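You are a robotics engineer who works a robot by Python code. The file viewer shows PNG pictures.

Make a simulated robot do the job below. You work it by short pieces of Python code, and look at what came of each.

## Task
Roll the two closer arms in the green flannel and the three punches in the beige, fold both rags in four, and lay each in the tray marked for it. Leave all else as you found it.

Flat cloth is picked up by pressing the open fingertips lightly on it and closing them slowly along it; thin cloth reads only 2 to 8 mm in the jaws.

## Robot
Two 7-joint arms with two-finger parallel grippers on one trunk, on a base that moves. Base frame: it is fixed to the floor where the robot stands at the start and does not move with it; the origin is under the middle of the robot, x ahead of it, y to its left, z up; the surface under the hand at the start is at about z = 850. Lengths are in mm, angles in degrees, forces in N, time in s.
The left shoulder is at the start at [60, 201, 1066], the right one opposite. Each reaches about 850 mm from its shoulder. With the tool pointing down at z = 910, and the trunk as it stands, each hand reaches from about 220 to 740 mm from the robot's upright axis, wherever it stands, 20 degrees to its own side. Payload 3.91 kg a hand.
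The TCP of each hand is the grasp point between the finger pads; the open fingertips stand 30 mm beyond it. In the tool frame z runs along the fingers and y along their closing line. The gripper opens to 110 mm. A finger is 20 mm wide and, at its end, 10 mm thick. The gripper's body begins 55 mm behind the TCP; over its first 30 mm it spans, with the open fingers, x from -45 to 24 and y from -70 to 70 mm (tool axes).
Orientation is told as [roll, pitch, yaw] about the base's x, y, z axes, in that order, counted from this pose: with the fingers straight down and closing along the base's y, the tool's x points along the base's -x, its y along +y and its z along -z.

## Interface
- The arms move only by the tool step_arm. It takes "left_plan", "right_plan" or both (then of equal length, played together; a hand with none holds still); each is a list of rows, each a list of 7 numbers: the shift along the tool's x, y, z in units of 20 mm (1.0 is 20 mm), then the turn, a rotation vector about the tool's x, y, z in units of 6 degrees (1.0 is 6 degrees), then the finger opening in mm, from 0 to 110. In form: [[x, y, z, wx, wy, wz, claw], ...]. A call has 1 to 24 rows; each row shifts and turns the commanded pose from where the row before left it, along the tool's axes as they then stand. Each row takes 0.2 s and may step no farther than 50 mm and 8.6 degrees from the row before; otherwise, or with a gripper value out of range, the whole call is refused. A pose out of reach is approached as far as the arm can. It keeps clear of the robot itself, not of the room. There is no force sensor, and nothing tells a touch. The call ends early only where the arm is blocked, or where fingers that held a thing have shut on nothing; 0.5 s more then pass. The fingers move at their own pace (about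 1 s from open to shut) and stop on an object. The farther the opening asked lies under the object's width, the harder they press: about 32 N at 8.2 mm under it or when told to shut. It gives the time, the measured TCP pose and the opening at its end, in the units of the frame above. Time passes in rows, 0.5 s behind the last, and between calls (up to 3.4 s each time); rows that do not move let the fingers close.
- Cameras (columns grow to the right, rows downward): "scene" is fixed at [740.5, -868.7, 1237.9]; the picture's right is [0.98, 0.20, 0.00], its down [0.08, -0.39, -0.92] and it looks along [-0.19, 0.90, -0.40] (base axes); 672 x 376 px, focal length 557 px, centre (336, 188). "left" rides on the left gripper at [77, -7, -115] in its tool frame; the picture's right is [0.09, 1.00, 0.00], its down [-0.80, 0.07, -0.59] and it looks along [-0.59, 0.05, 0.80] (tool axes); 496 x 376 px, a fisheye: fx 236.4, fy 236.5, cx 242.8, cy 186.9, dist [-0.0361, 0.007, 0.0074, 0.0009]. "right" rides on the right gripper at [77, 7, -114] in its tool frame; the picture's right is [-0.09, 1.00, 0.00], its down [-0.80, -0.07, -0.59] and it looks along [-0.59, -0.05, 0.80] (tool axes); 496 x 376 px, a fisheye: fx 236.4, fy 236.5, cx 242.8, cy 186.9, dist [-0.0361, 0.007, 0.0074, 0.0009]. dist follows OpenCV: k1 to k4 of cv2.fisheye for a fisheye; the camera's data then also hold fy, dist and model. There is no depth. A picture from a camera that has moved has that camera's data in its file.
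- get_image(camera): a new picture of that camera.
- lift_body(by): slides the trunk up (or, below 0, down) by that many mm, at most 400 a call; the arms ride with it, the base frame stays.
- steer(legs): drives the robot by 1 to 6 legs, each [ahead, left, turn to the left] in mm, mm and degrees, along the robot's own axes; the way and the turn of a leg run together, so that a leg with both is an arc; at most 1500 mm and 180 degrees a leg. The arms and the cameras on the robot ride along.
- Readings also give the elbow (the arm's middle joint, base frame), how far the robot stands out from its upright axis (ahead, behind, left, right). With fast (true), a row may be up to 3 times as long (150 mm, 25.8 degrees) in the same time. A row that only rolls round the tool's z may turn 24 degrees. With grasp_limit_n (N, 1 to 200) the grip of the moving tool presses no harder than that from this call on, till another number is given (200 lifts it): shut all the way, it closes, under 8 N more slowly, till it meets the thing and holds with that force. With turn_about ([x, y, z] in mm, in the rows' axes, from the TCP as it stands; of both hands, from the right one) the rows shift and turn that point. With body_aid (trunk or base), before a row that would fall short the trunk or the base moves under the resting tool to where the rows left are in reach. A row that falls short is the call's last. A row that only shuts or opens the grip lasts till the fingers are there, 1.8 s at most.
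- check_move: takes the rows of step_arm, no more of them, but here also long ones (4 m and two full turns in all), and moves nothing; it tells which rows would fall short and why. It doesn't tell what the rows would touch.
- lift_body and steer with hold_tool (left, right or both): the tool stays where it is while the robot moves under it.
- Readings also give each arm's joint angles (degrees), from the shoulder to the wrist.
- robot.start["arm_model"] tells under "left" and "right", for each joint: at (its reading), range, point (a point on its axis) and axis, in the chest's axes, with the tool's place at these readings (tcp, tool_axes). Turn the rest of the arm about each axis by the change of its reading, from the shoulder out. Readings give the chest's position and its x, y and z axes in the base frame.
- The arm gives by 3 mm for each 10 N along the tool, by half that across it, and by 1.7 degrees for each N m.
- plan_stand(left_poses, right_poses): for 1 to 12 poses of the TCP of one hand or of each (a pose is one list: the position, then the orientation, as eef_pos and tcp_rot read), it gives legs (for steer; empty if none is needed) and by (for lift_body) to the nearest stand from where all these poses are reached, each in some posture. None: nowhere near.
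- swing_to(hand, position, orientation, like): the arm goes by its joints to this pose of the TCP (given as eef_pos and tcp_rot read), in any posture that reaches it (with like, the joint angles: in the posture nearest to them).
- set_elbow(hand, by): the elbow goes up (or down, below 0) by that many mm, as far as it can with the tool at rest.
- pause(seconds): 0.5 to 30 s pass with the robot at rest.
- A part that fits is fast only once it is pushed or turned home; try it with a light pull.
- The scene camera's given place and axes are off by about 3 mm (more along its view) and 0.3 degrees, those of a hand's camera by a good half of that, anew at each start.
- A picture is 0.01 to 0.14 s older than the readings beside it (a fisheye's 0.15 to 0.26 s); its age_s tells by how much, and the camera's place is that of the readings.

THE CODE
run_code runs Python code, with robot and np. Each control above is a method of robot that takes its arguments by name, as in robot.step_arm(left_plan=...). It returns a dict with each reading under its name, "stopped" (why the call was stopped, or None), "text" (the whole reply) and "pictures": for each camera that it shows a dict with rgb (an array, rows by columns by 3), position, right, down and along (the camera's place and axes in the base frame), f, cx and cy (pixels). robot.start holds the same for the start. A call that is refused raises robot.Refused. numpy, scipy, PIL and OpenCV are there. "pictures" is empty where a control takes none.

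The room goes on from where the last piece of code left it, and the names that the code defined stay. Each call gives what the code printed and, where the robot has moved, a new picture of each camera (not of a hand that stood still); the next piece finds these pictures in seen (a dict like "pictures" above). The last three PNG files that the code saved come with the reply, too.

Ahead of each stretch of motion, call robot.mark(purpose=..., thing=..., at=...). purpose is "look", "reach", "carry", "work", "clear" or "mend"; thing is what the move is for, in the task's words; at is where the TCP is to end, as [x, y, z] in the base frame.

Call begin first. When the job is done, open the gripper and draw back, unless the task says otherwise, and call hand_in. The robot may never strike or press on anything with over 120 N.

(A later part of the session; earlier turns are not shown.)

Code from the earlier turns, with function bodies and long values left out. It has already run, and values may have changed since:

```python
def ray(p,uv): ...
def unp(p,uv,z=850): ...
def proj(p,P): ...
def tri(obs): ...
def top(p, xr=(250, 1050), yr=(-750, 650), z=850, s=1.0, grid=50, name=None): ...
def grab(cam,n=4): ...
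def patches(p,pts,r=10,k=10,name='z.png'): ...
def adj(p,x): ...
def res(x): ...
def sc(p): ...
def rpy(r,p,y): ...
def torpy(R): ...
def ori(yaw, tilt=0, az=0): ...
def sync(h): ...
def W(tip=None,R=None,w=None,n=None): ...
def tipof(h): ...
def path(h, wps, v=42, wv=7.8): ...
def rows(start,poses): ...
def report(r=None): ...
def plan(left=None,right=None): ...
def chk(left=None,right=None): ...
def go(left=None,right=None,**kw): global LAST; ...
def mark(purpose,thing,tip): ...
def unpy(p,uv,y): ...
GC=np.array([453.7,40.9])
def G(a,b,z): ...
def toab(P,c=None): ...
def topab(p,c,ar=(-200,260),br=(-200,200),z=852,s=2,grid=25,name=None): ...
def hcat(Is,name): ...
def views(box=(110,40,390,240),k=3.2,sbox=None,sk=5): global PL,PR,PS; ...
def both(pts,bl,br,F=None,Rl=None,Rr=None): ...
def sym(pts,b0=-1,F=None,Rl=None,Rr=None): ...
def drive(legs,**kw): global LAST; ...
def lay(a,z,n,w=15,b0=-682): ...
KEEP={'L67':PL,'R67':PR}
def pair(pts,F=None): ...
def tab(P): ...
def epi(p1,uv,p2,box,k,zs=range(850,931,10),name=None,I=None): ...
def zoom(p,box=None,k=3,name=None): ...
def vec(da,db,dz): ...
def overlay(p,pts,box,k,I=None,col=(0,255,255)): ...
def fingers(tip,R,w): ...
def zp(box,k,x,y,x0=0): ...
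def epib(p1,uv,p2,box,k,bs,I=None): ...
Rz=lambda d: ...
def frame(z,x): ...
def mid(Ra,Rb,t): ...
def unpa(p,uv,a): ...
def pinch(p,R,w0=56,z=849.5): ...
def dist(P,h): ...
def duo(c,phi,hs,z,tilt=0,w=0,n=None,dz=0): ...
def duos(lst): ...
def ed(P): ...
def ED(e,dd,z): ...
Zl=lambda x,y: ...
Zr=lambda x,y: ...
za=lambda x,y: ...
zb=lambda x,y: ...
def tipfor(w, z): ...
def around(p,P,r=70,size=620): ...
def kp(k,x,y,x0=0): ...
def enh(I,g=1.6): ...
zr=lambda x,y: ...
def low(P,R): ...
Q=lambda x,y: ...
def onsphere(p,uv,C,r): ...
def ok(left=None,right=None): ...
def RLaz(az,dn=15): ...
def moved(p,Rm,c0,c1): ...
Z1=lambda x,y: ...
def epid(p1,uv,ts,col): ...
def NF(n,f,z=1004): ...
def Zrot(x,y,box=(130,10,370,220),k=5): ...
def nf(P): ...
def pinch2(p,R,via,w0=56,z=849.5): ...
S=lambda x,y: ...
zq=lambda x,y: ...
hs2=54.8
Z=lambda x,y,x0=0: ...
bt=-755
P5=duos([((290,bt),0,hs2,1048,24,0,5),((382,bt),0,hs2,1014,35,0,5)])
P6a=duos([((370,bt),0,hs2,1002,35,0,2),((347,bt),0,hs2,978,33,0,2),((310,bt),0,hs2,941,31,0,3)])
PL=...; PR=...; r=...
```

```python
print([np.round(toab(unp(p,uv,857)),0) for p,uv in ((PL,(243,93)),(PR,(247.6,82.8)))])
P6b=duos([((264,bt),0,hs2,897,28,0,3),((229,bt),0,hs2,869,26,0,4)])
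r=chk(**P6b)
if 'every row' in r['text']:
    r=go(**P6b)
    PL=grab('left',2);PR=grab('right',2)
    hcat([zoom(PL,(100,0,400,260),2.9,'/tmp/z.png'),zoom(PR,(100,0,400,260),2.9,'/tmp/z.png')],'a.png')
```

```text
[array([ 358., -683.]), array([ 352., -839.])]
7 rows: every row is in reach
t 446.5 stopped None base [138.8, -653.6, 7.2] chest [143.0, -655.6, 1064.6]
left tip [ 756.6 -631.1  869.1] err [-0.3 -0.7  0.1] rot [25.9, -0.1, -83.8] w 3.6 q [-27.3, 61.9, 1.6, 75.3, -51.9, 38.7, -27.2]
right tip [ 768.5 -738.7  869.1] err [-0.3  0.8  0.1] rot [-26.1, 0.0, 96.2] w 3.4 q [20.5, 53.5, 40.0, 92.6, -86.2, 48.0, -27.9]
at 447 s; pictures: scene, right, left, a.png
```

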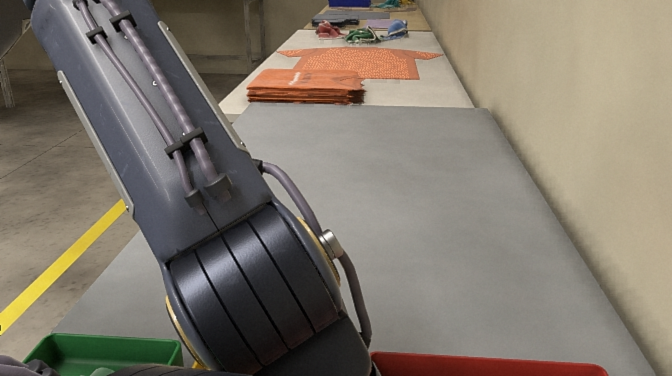

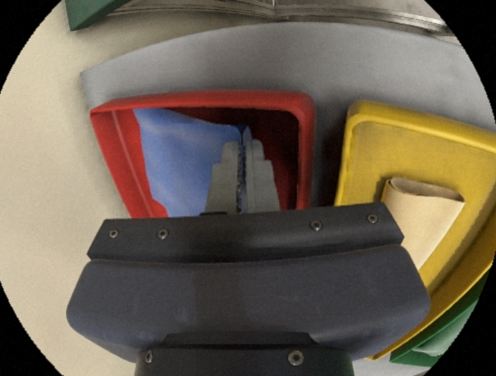

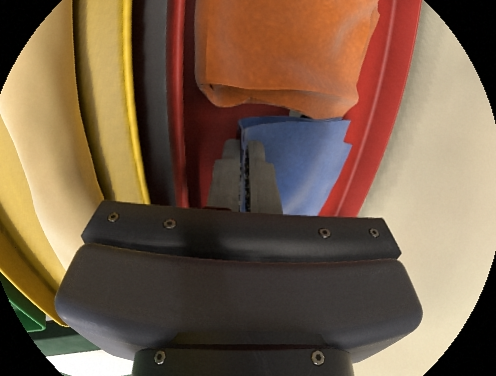

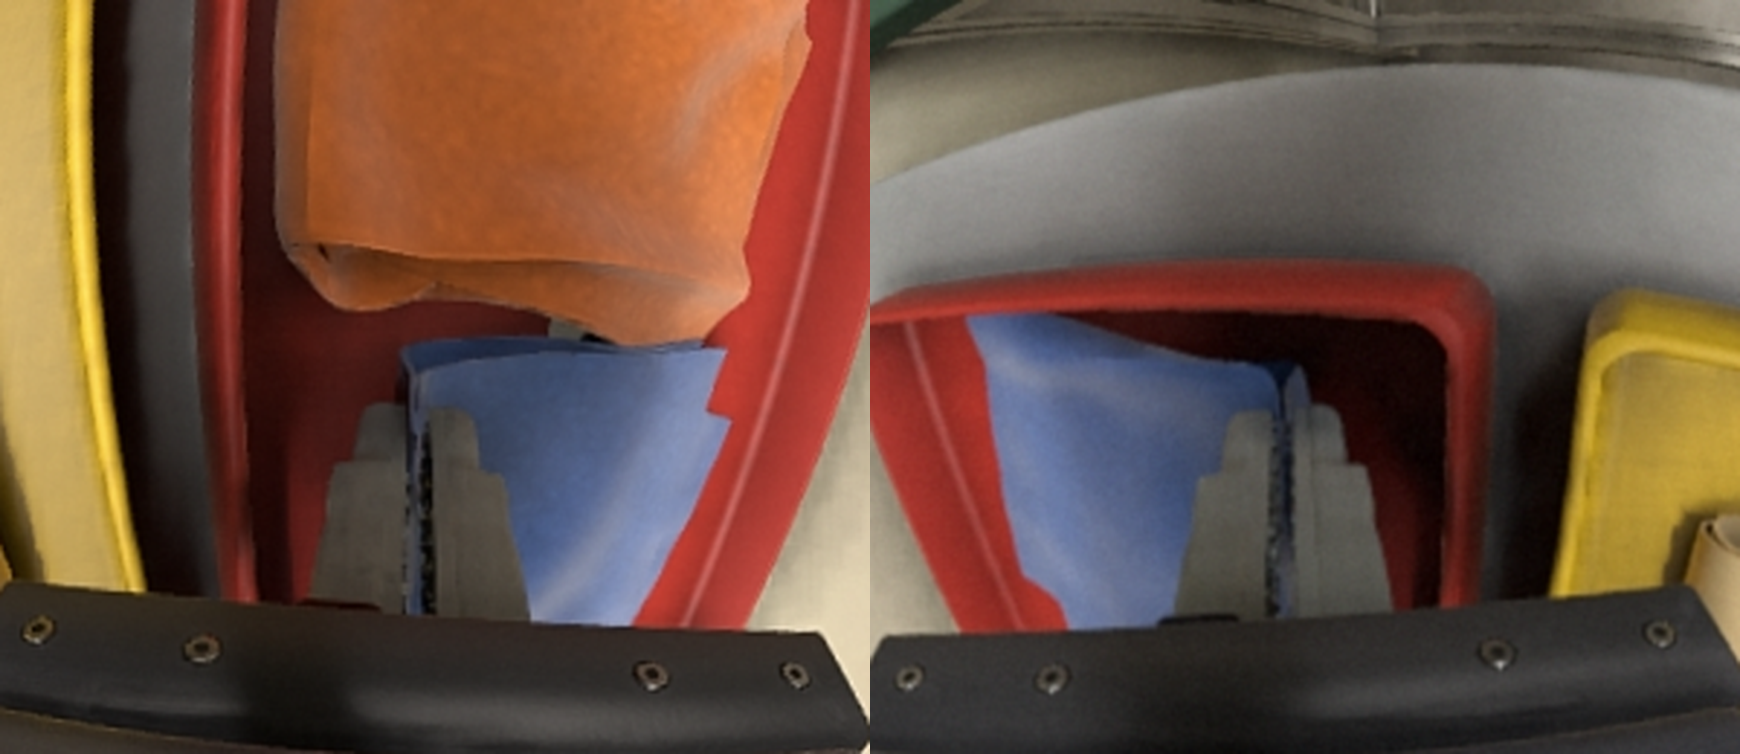

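```python
P7=duos([((222,bt),0,hs2+1,868,16,0,3),((222,bt),0,hs2+1,869,14,22,3),((216,bt),0,hs2+1,884,12,22,2),((203,bt),0,hs2+2,900,10,22,2),((207,bt),0,hs2+10,960,6,24,3),((250,bt),0,hs2+25,1000,6,24,3)])
r=chk(**P7)
if 'every row' in r['text']:
    mark('clear','blue rag',G(250,bt,1000))
    r=go(**P7)
    PL=grab('left',3);PR=grab('right',3)
    hcat([zoom(PL,(100,0,400,260),2.9,'/tmp/z.png'),zoom(PR,(100,0,400,260),2.9,'/tmp/z.png')],'a.png')
    hcat([topab(PL,GC,(150,430),(-880,-480),860,2.2),topab(PR,GC,(150,430),(-880,-480),860,2.2)],'b.png')
```

```text
16 rows: every row is in reach
t 450.2 stopped None base [138.8, -653.6, 7.2] chest [143.5, -655.5, 1065.7]
left tip [ 774.9 -604.2  999.9] err [-0.2 -0.9 -0.1] rot [6.0, -0.3, -83.9] w 24.6 q [-21.8, 65.3, 14.9, 36.7, -33.8, 84.3, -58.3]
right tip [ 792.3 -761.1  999.9] err [-0.1  1.  -0.1] rot [-6.0, 0.0, 96.3] w 24.5 q [13.3, 54.8, 49.2, 56.8, -59.5, 86.2, -61.8]
at 450 s; pictures: scene, right, left, a.png, b.png
```

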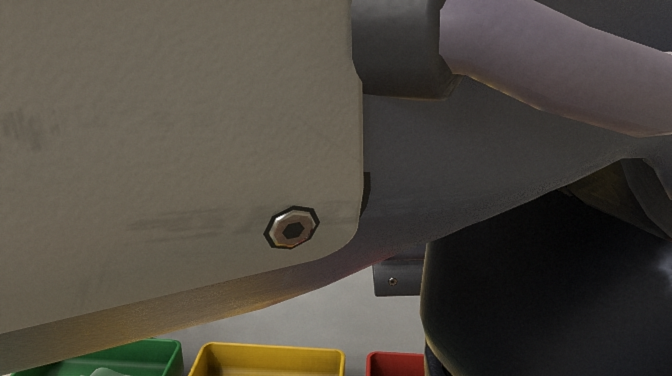

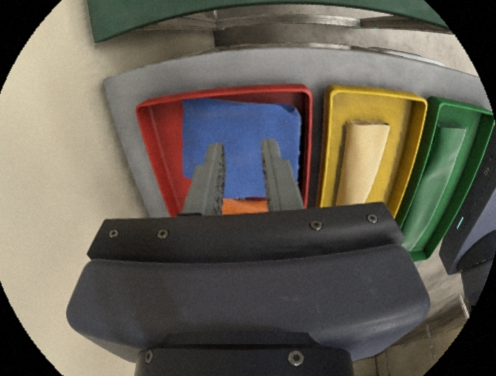

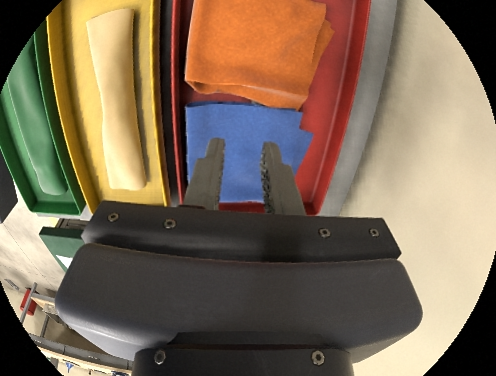

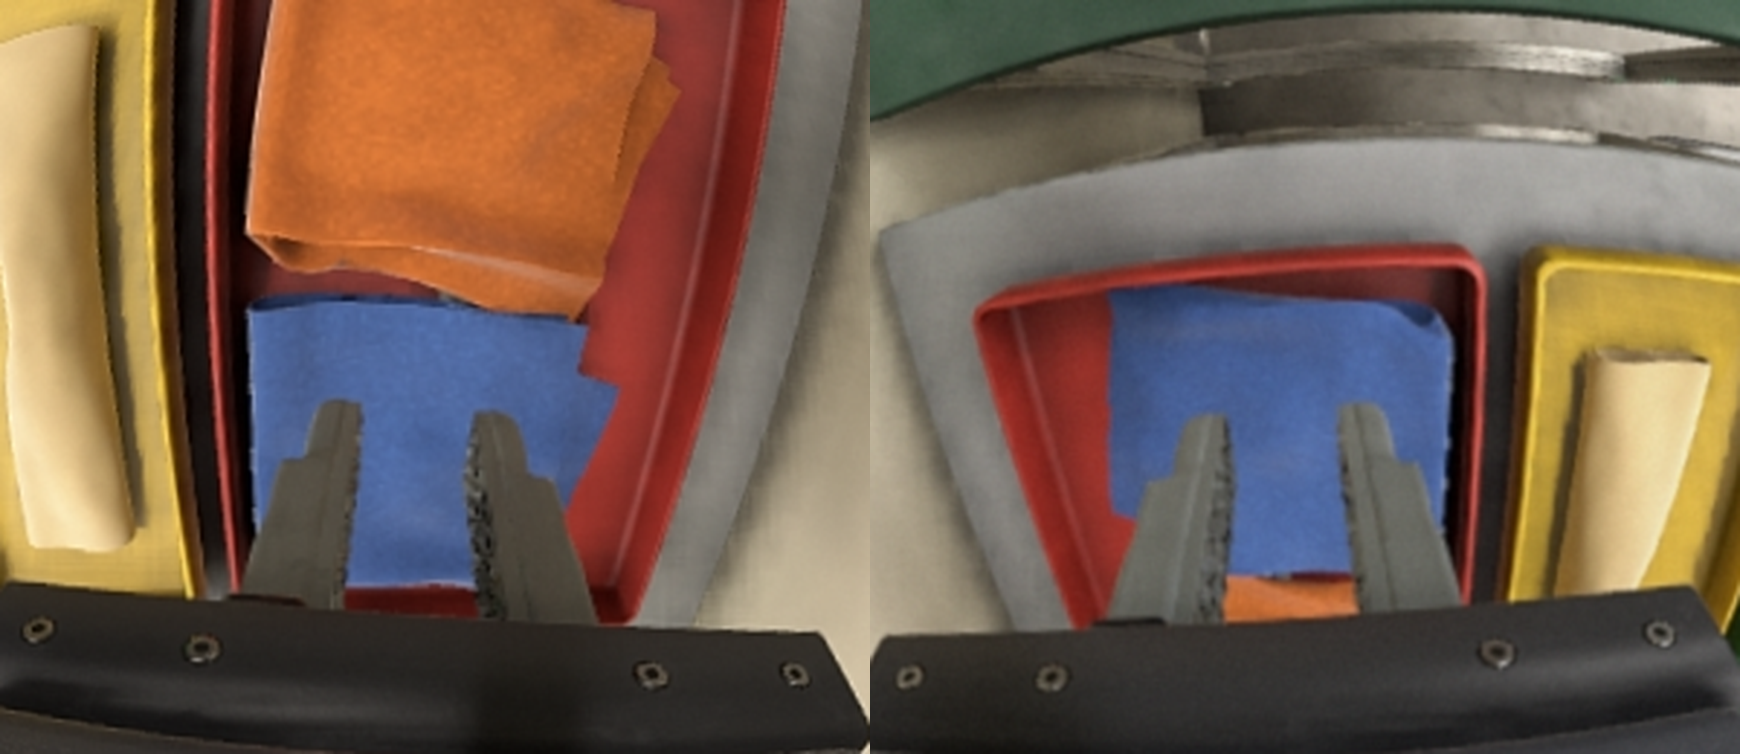

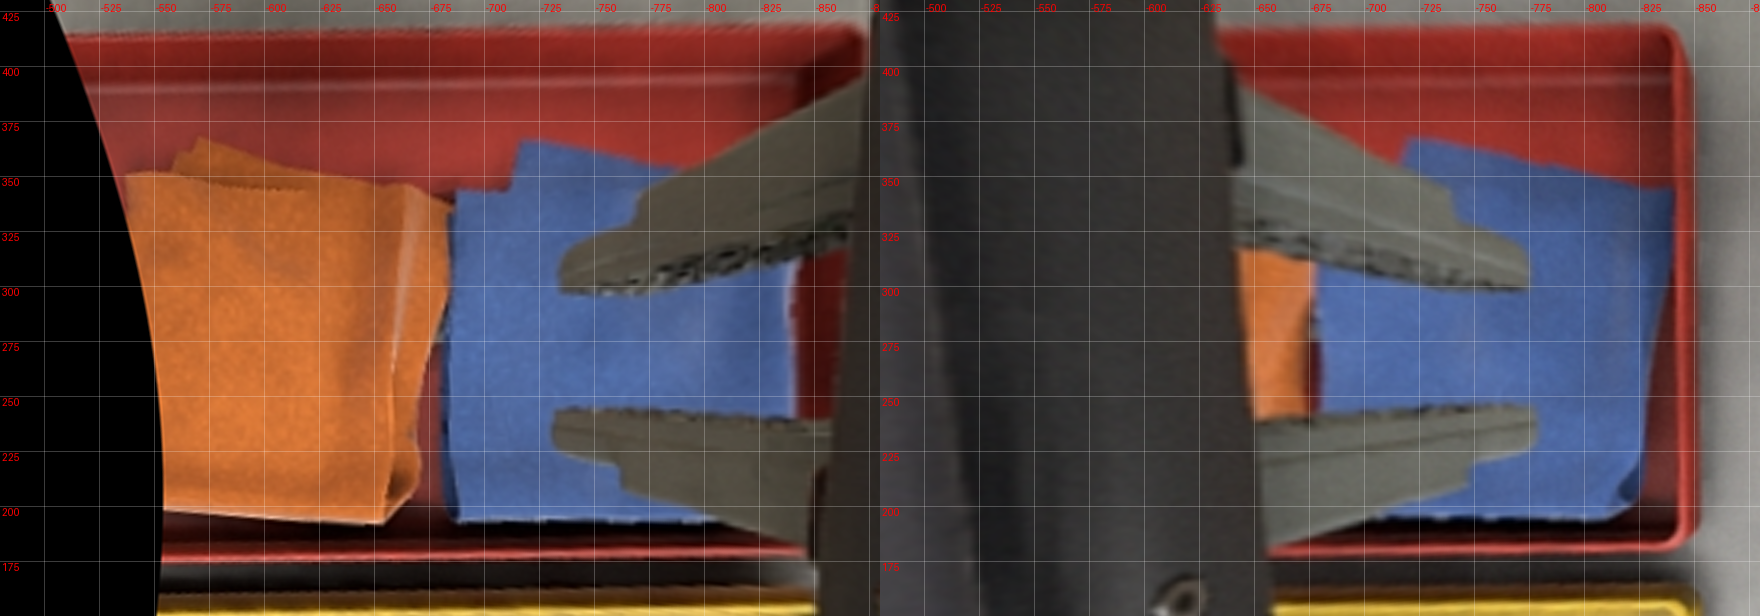

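```python
PL=grab('left',6);PR=grab('right',6)
zoom(PL,(165,0,365,215),6,'a.png')
zoom(PR,(140,80,330,220),7,'b.png')
print(list(KEEP.keys()) if isinstance(KEEP,dict) else type(KEEP))
```

```text
['L67', 'R67', 'L78', 'R78', 'R142', 'Lrag', 'Rrag', 'h1', 'h2', 'Lblue2', 'Lblue3', 'Lblue4', 'Rblue4', 'Ltray', 'Rtray', 'Lor', 'Ror', 'Lblue5', 'Lb6', 'Rb6', 'hb1', 'hb2', 'hb3', 's905']
at 450 s; pictures: a.png, b.png
```

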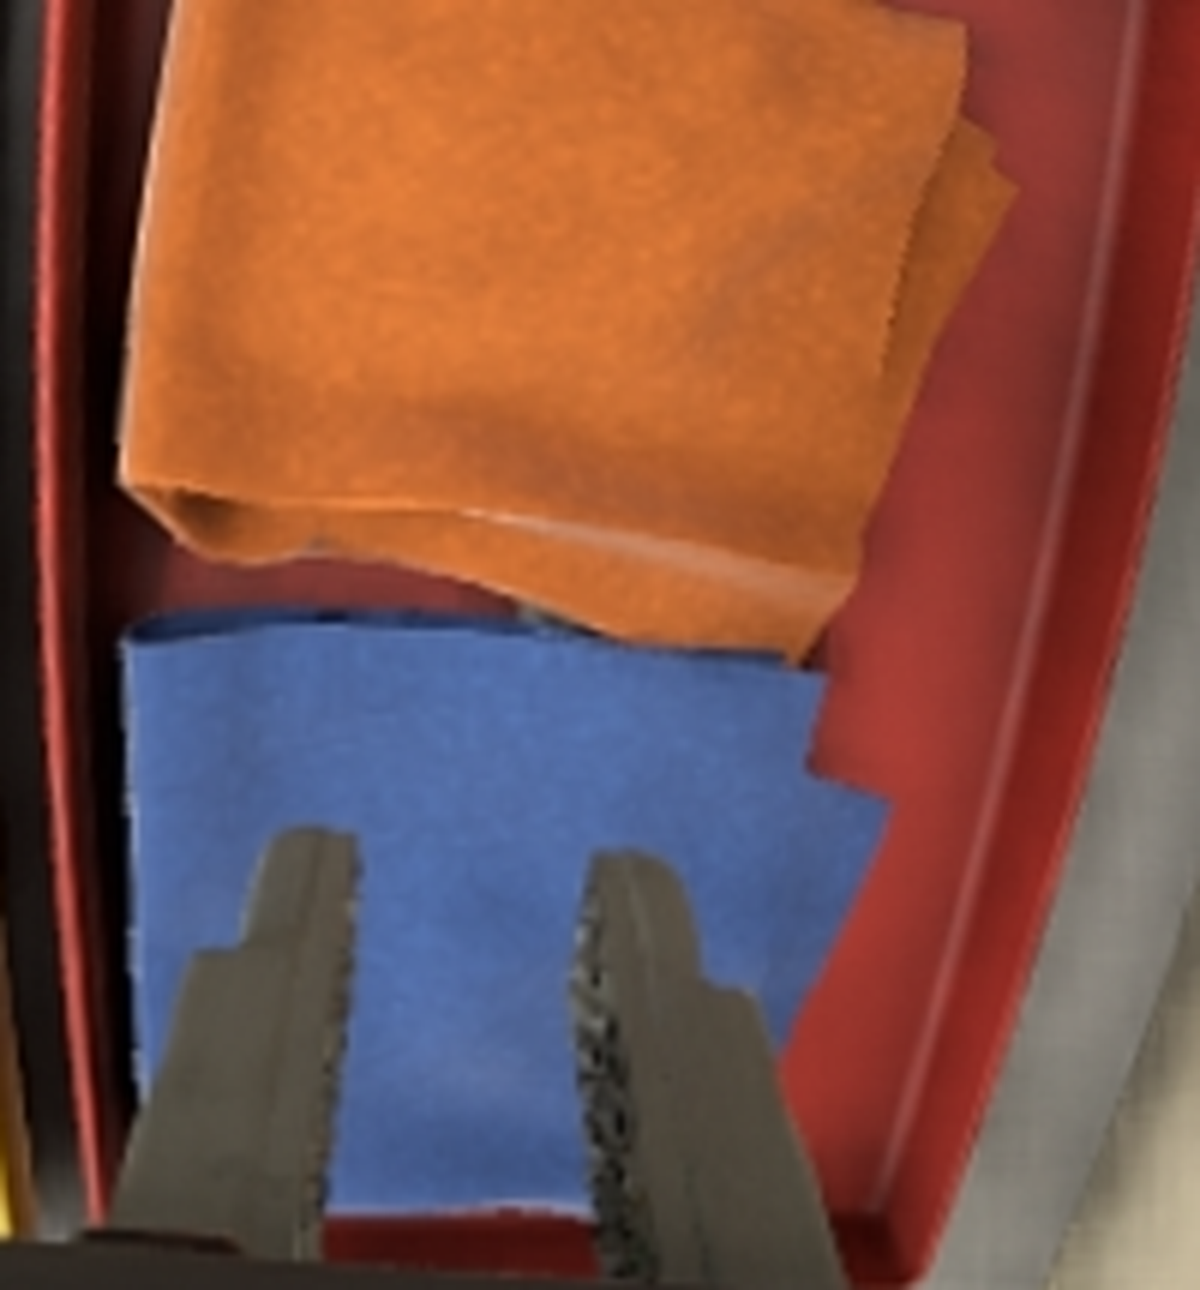

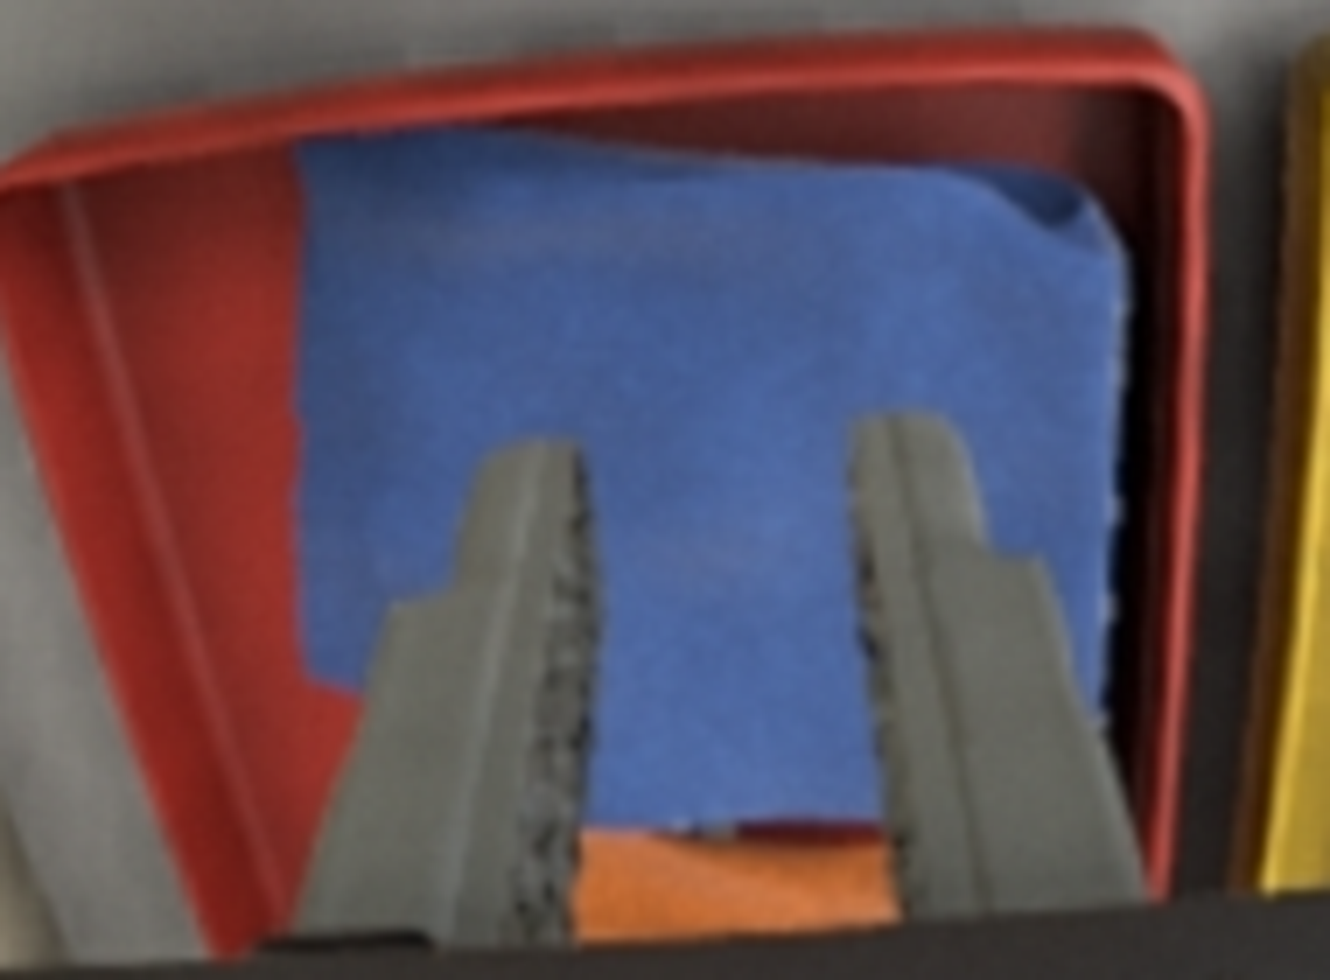

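```python
KEEP['Lend']=PL;KEEP['Rend']=PR
P8=duos([((130,bt+45),0,hs2+60,1085,4,100,7)])
r=chk(**P8)
if 'every row' in r['text']:
    mark('clear','rags and rolls in their trays',G(130,bt+45,1085))
    r=go(**P8)
    PL=grab('left',4);PR=grab('right',4);PS=sc(grab('scene',2))
    hcat([zoom(PL,(60,0,440,240),2.4,'/tmp/z.png'),zoom(PR,(60,0,440,240),2.4,'/tmp/z.png')],'a.png')
    hcat([topab(PL,GC,(-230,430),(-900,-460),865,1.7),topab(PR,GC,(-230,430),(-900,-460),865,1.7)],'b.png')
```

```text
7 rows: every row is in reach
t 452.5 stopped None base [138.8, -653.6, 7.2] chest [142.6, -655.3, 1064.9]
left tip [ 647.1 -537.1 1085. ] err [-0.1 -0.3 -0. ] rot [4.1, -0.1, -83.9] w 99.8 q [-17.0, 35.6, 17.1, 71.5, -29.3, 82.5, -54.1]
right tip [ 672.  -764.  1085.3] err [0.  1.1 0.3] rot [-4.1, 0.2, 96.2] w 99.5 q [19.6, 35.5, 56.6, 78.0, -48.3, 90.6, -52.6]
at 453 s; pictures: scene, right, left, a.png, b.png
```

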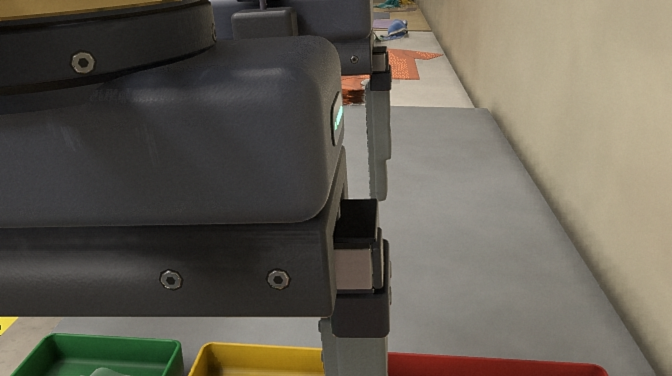

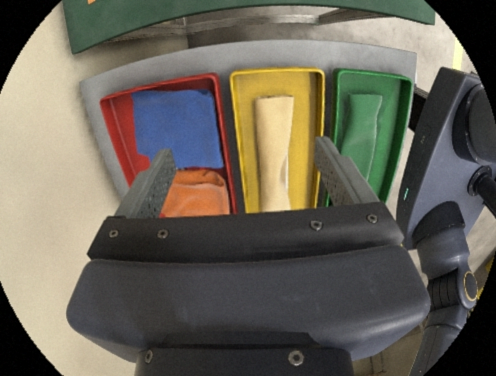

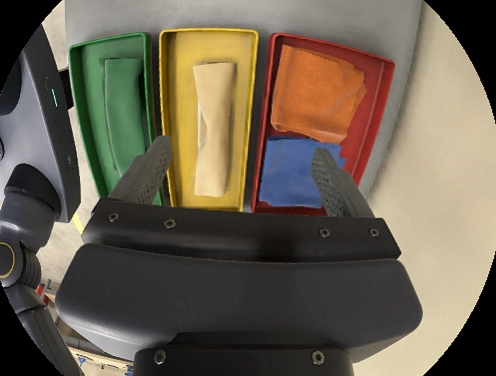

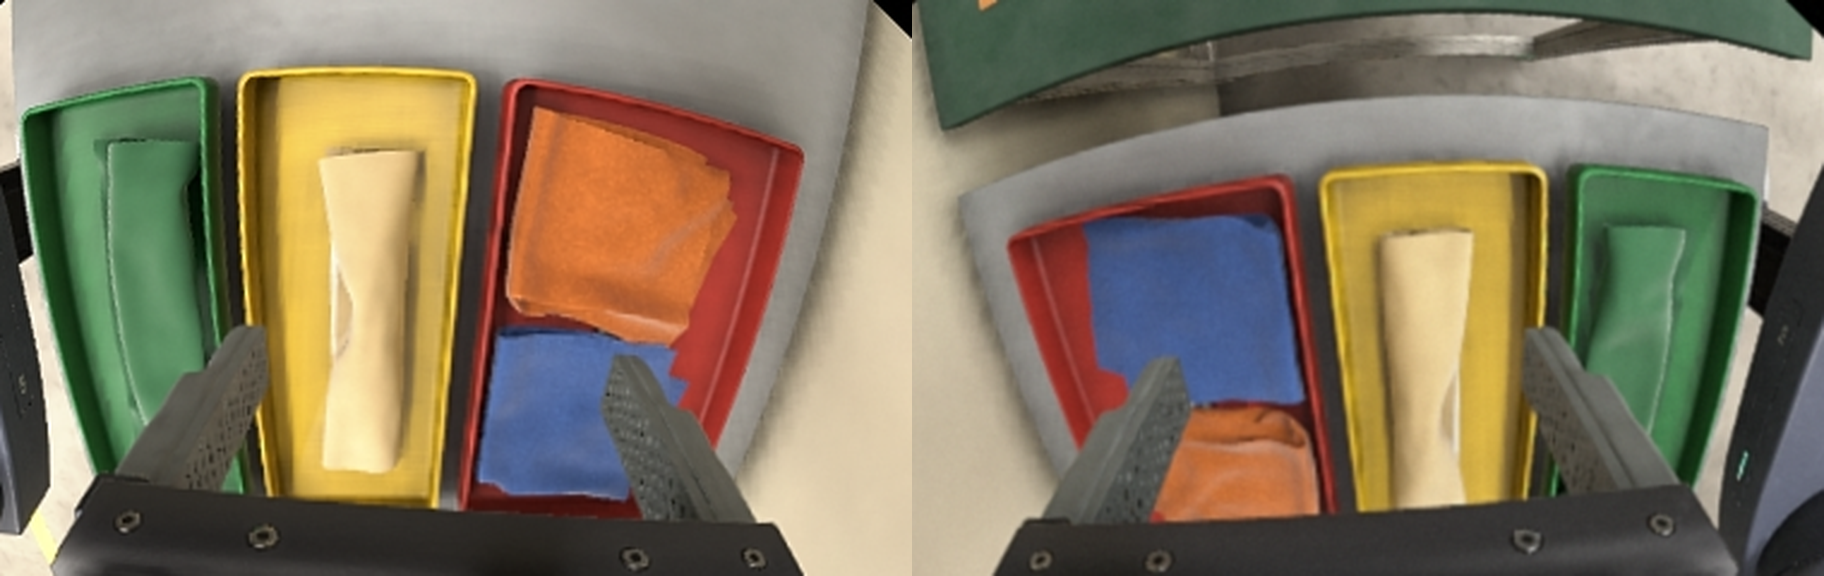

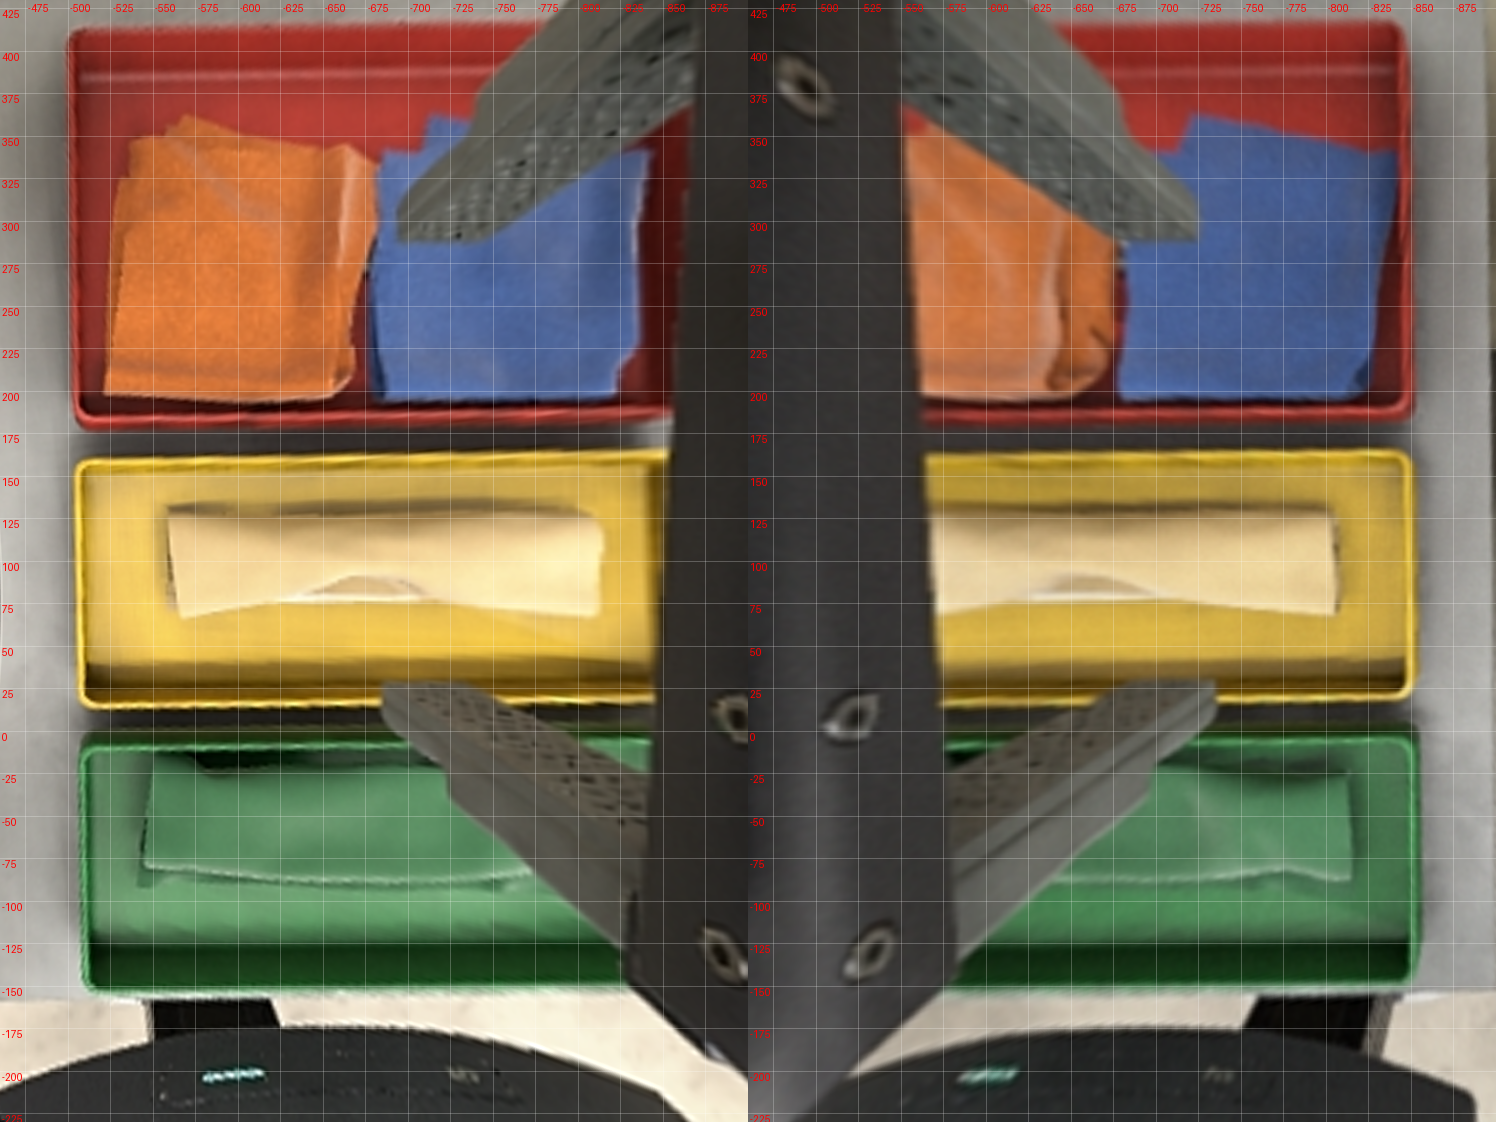

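Request:
hand_in()

```text
Handed in.
```

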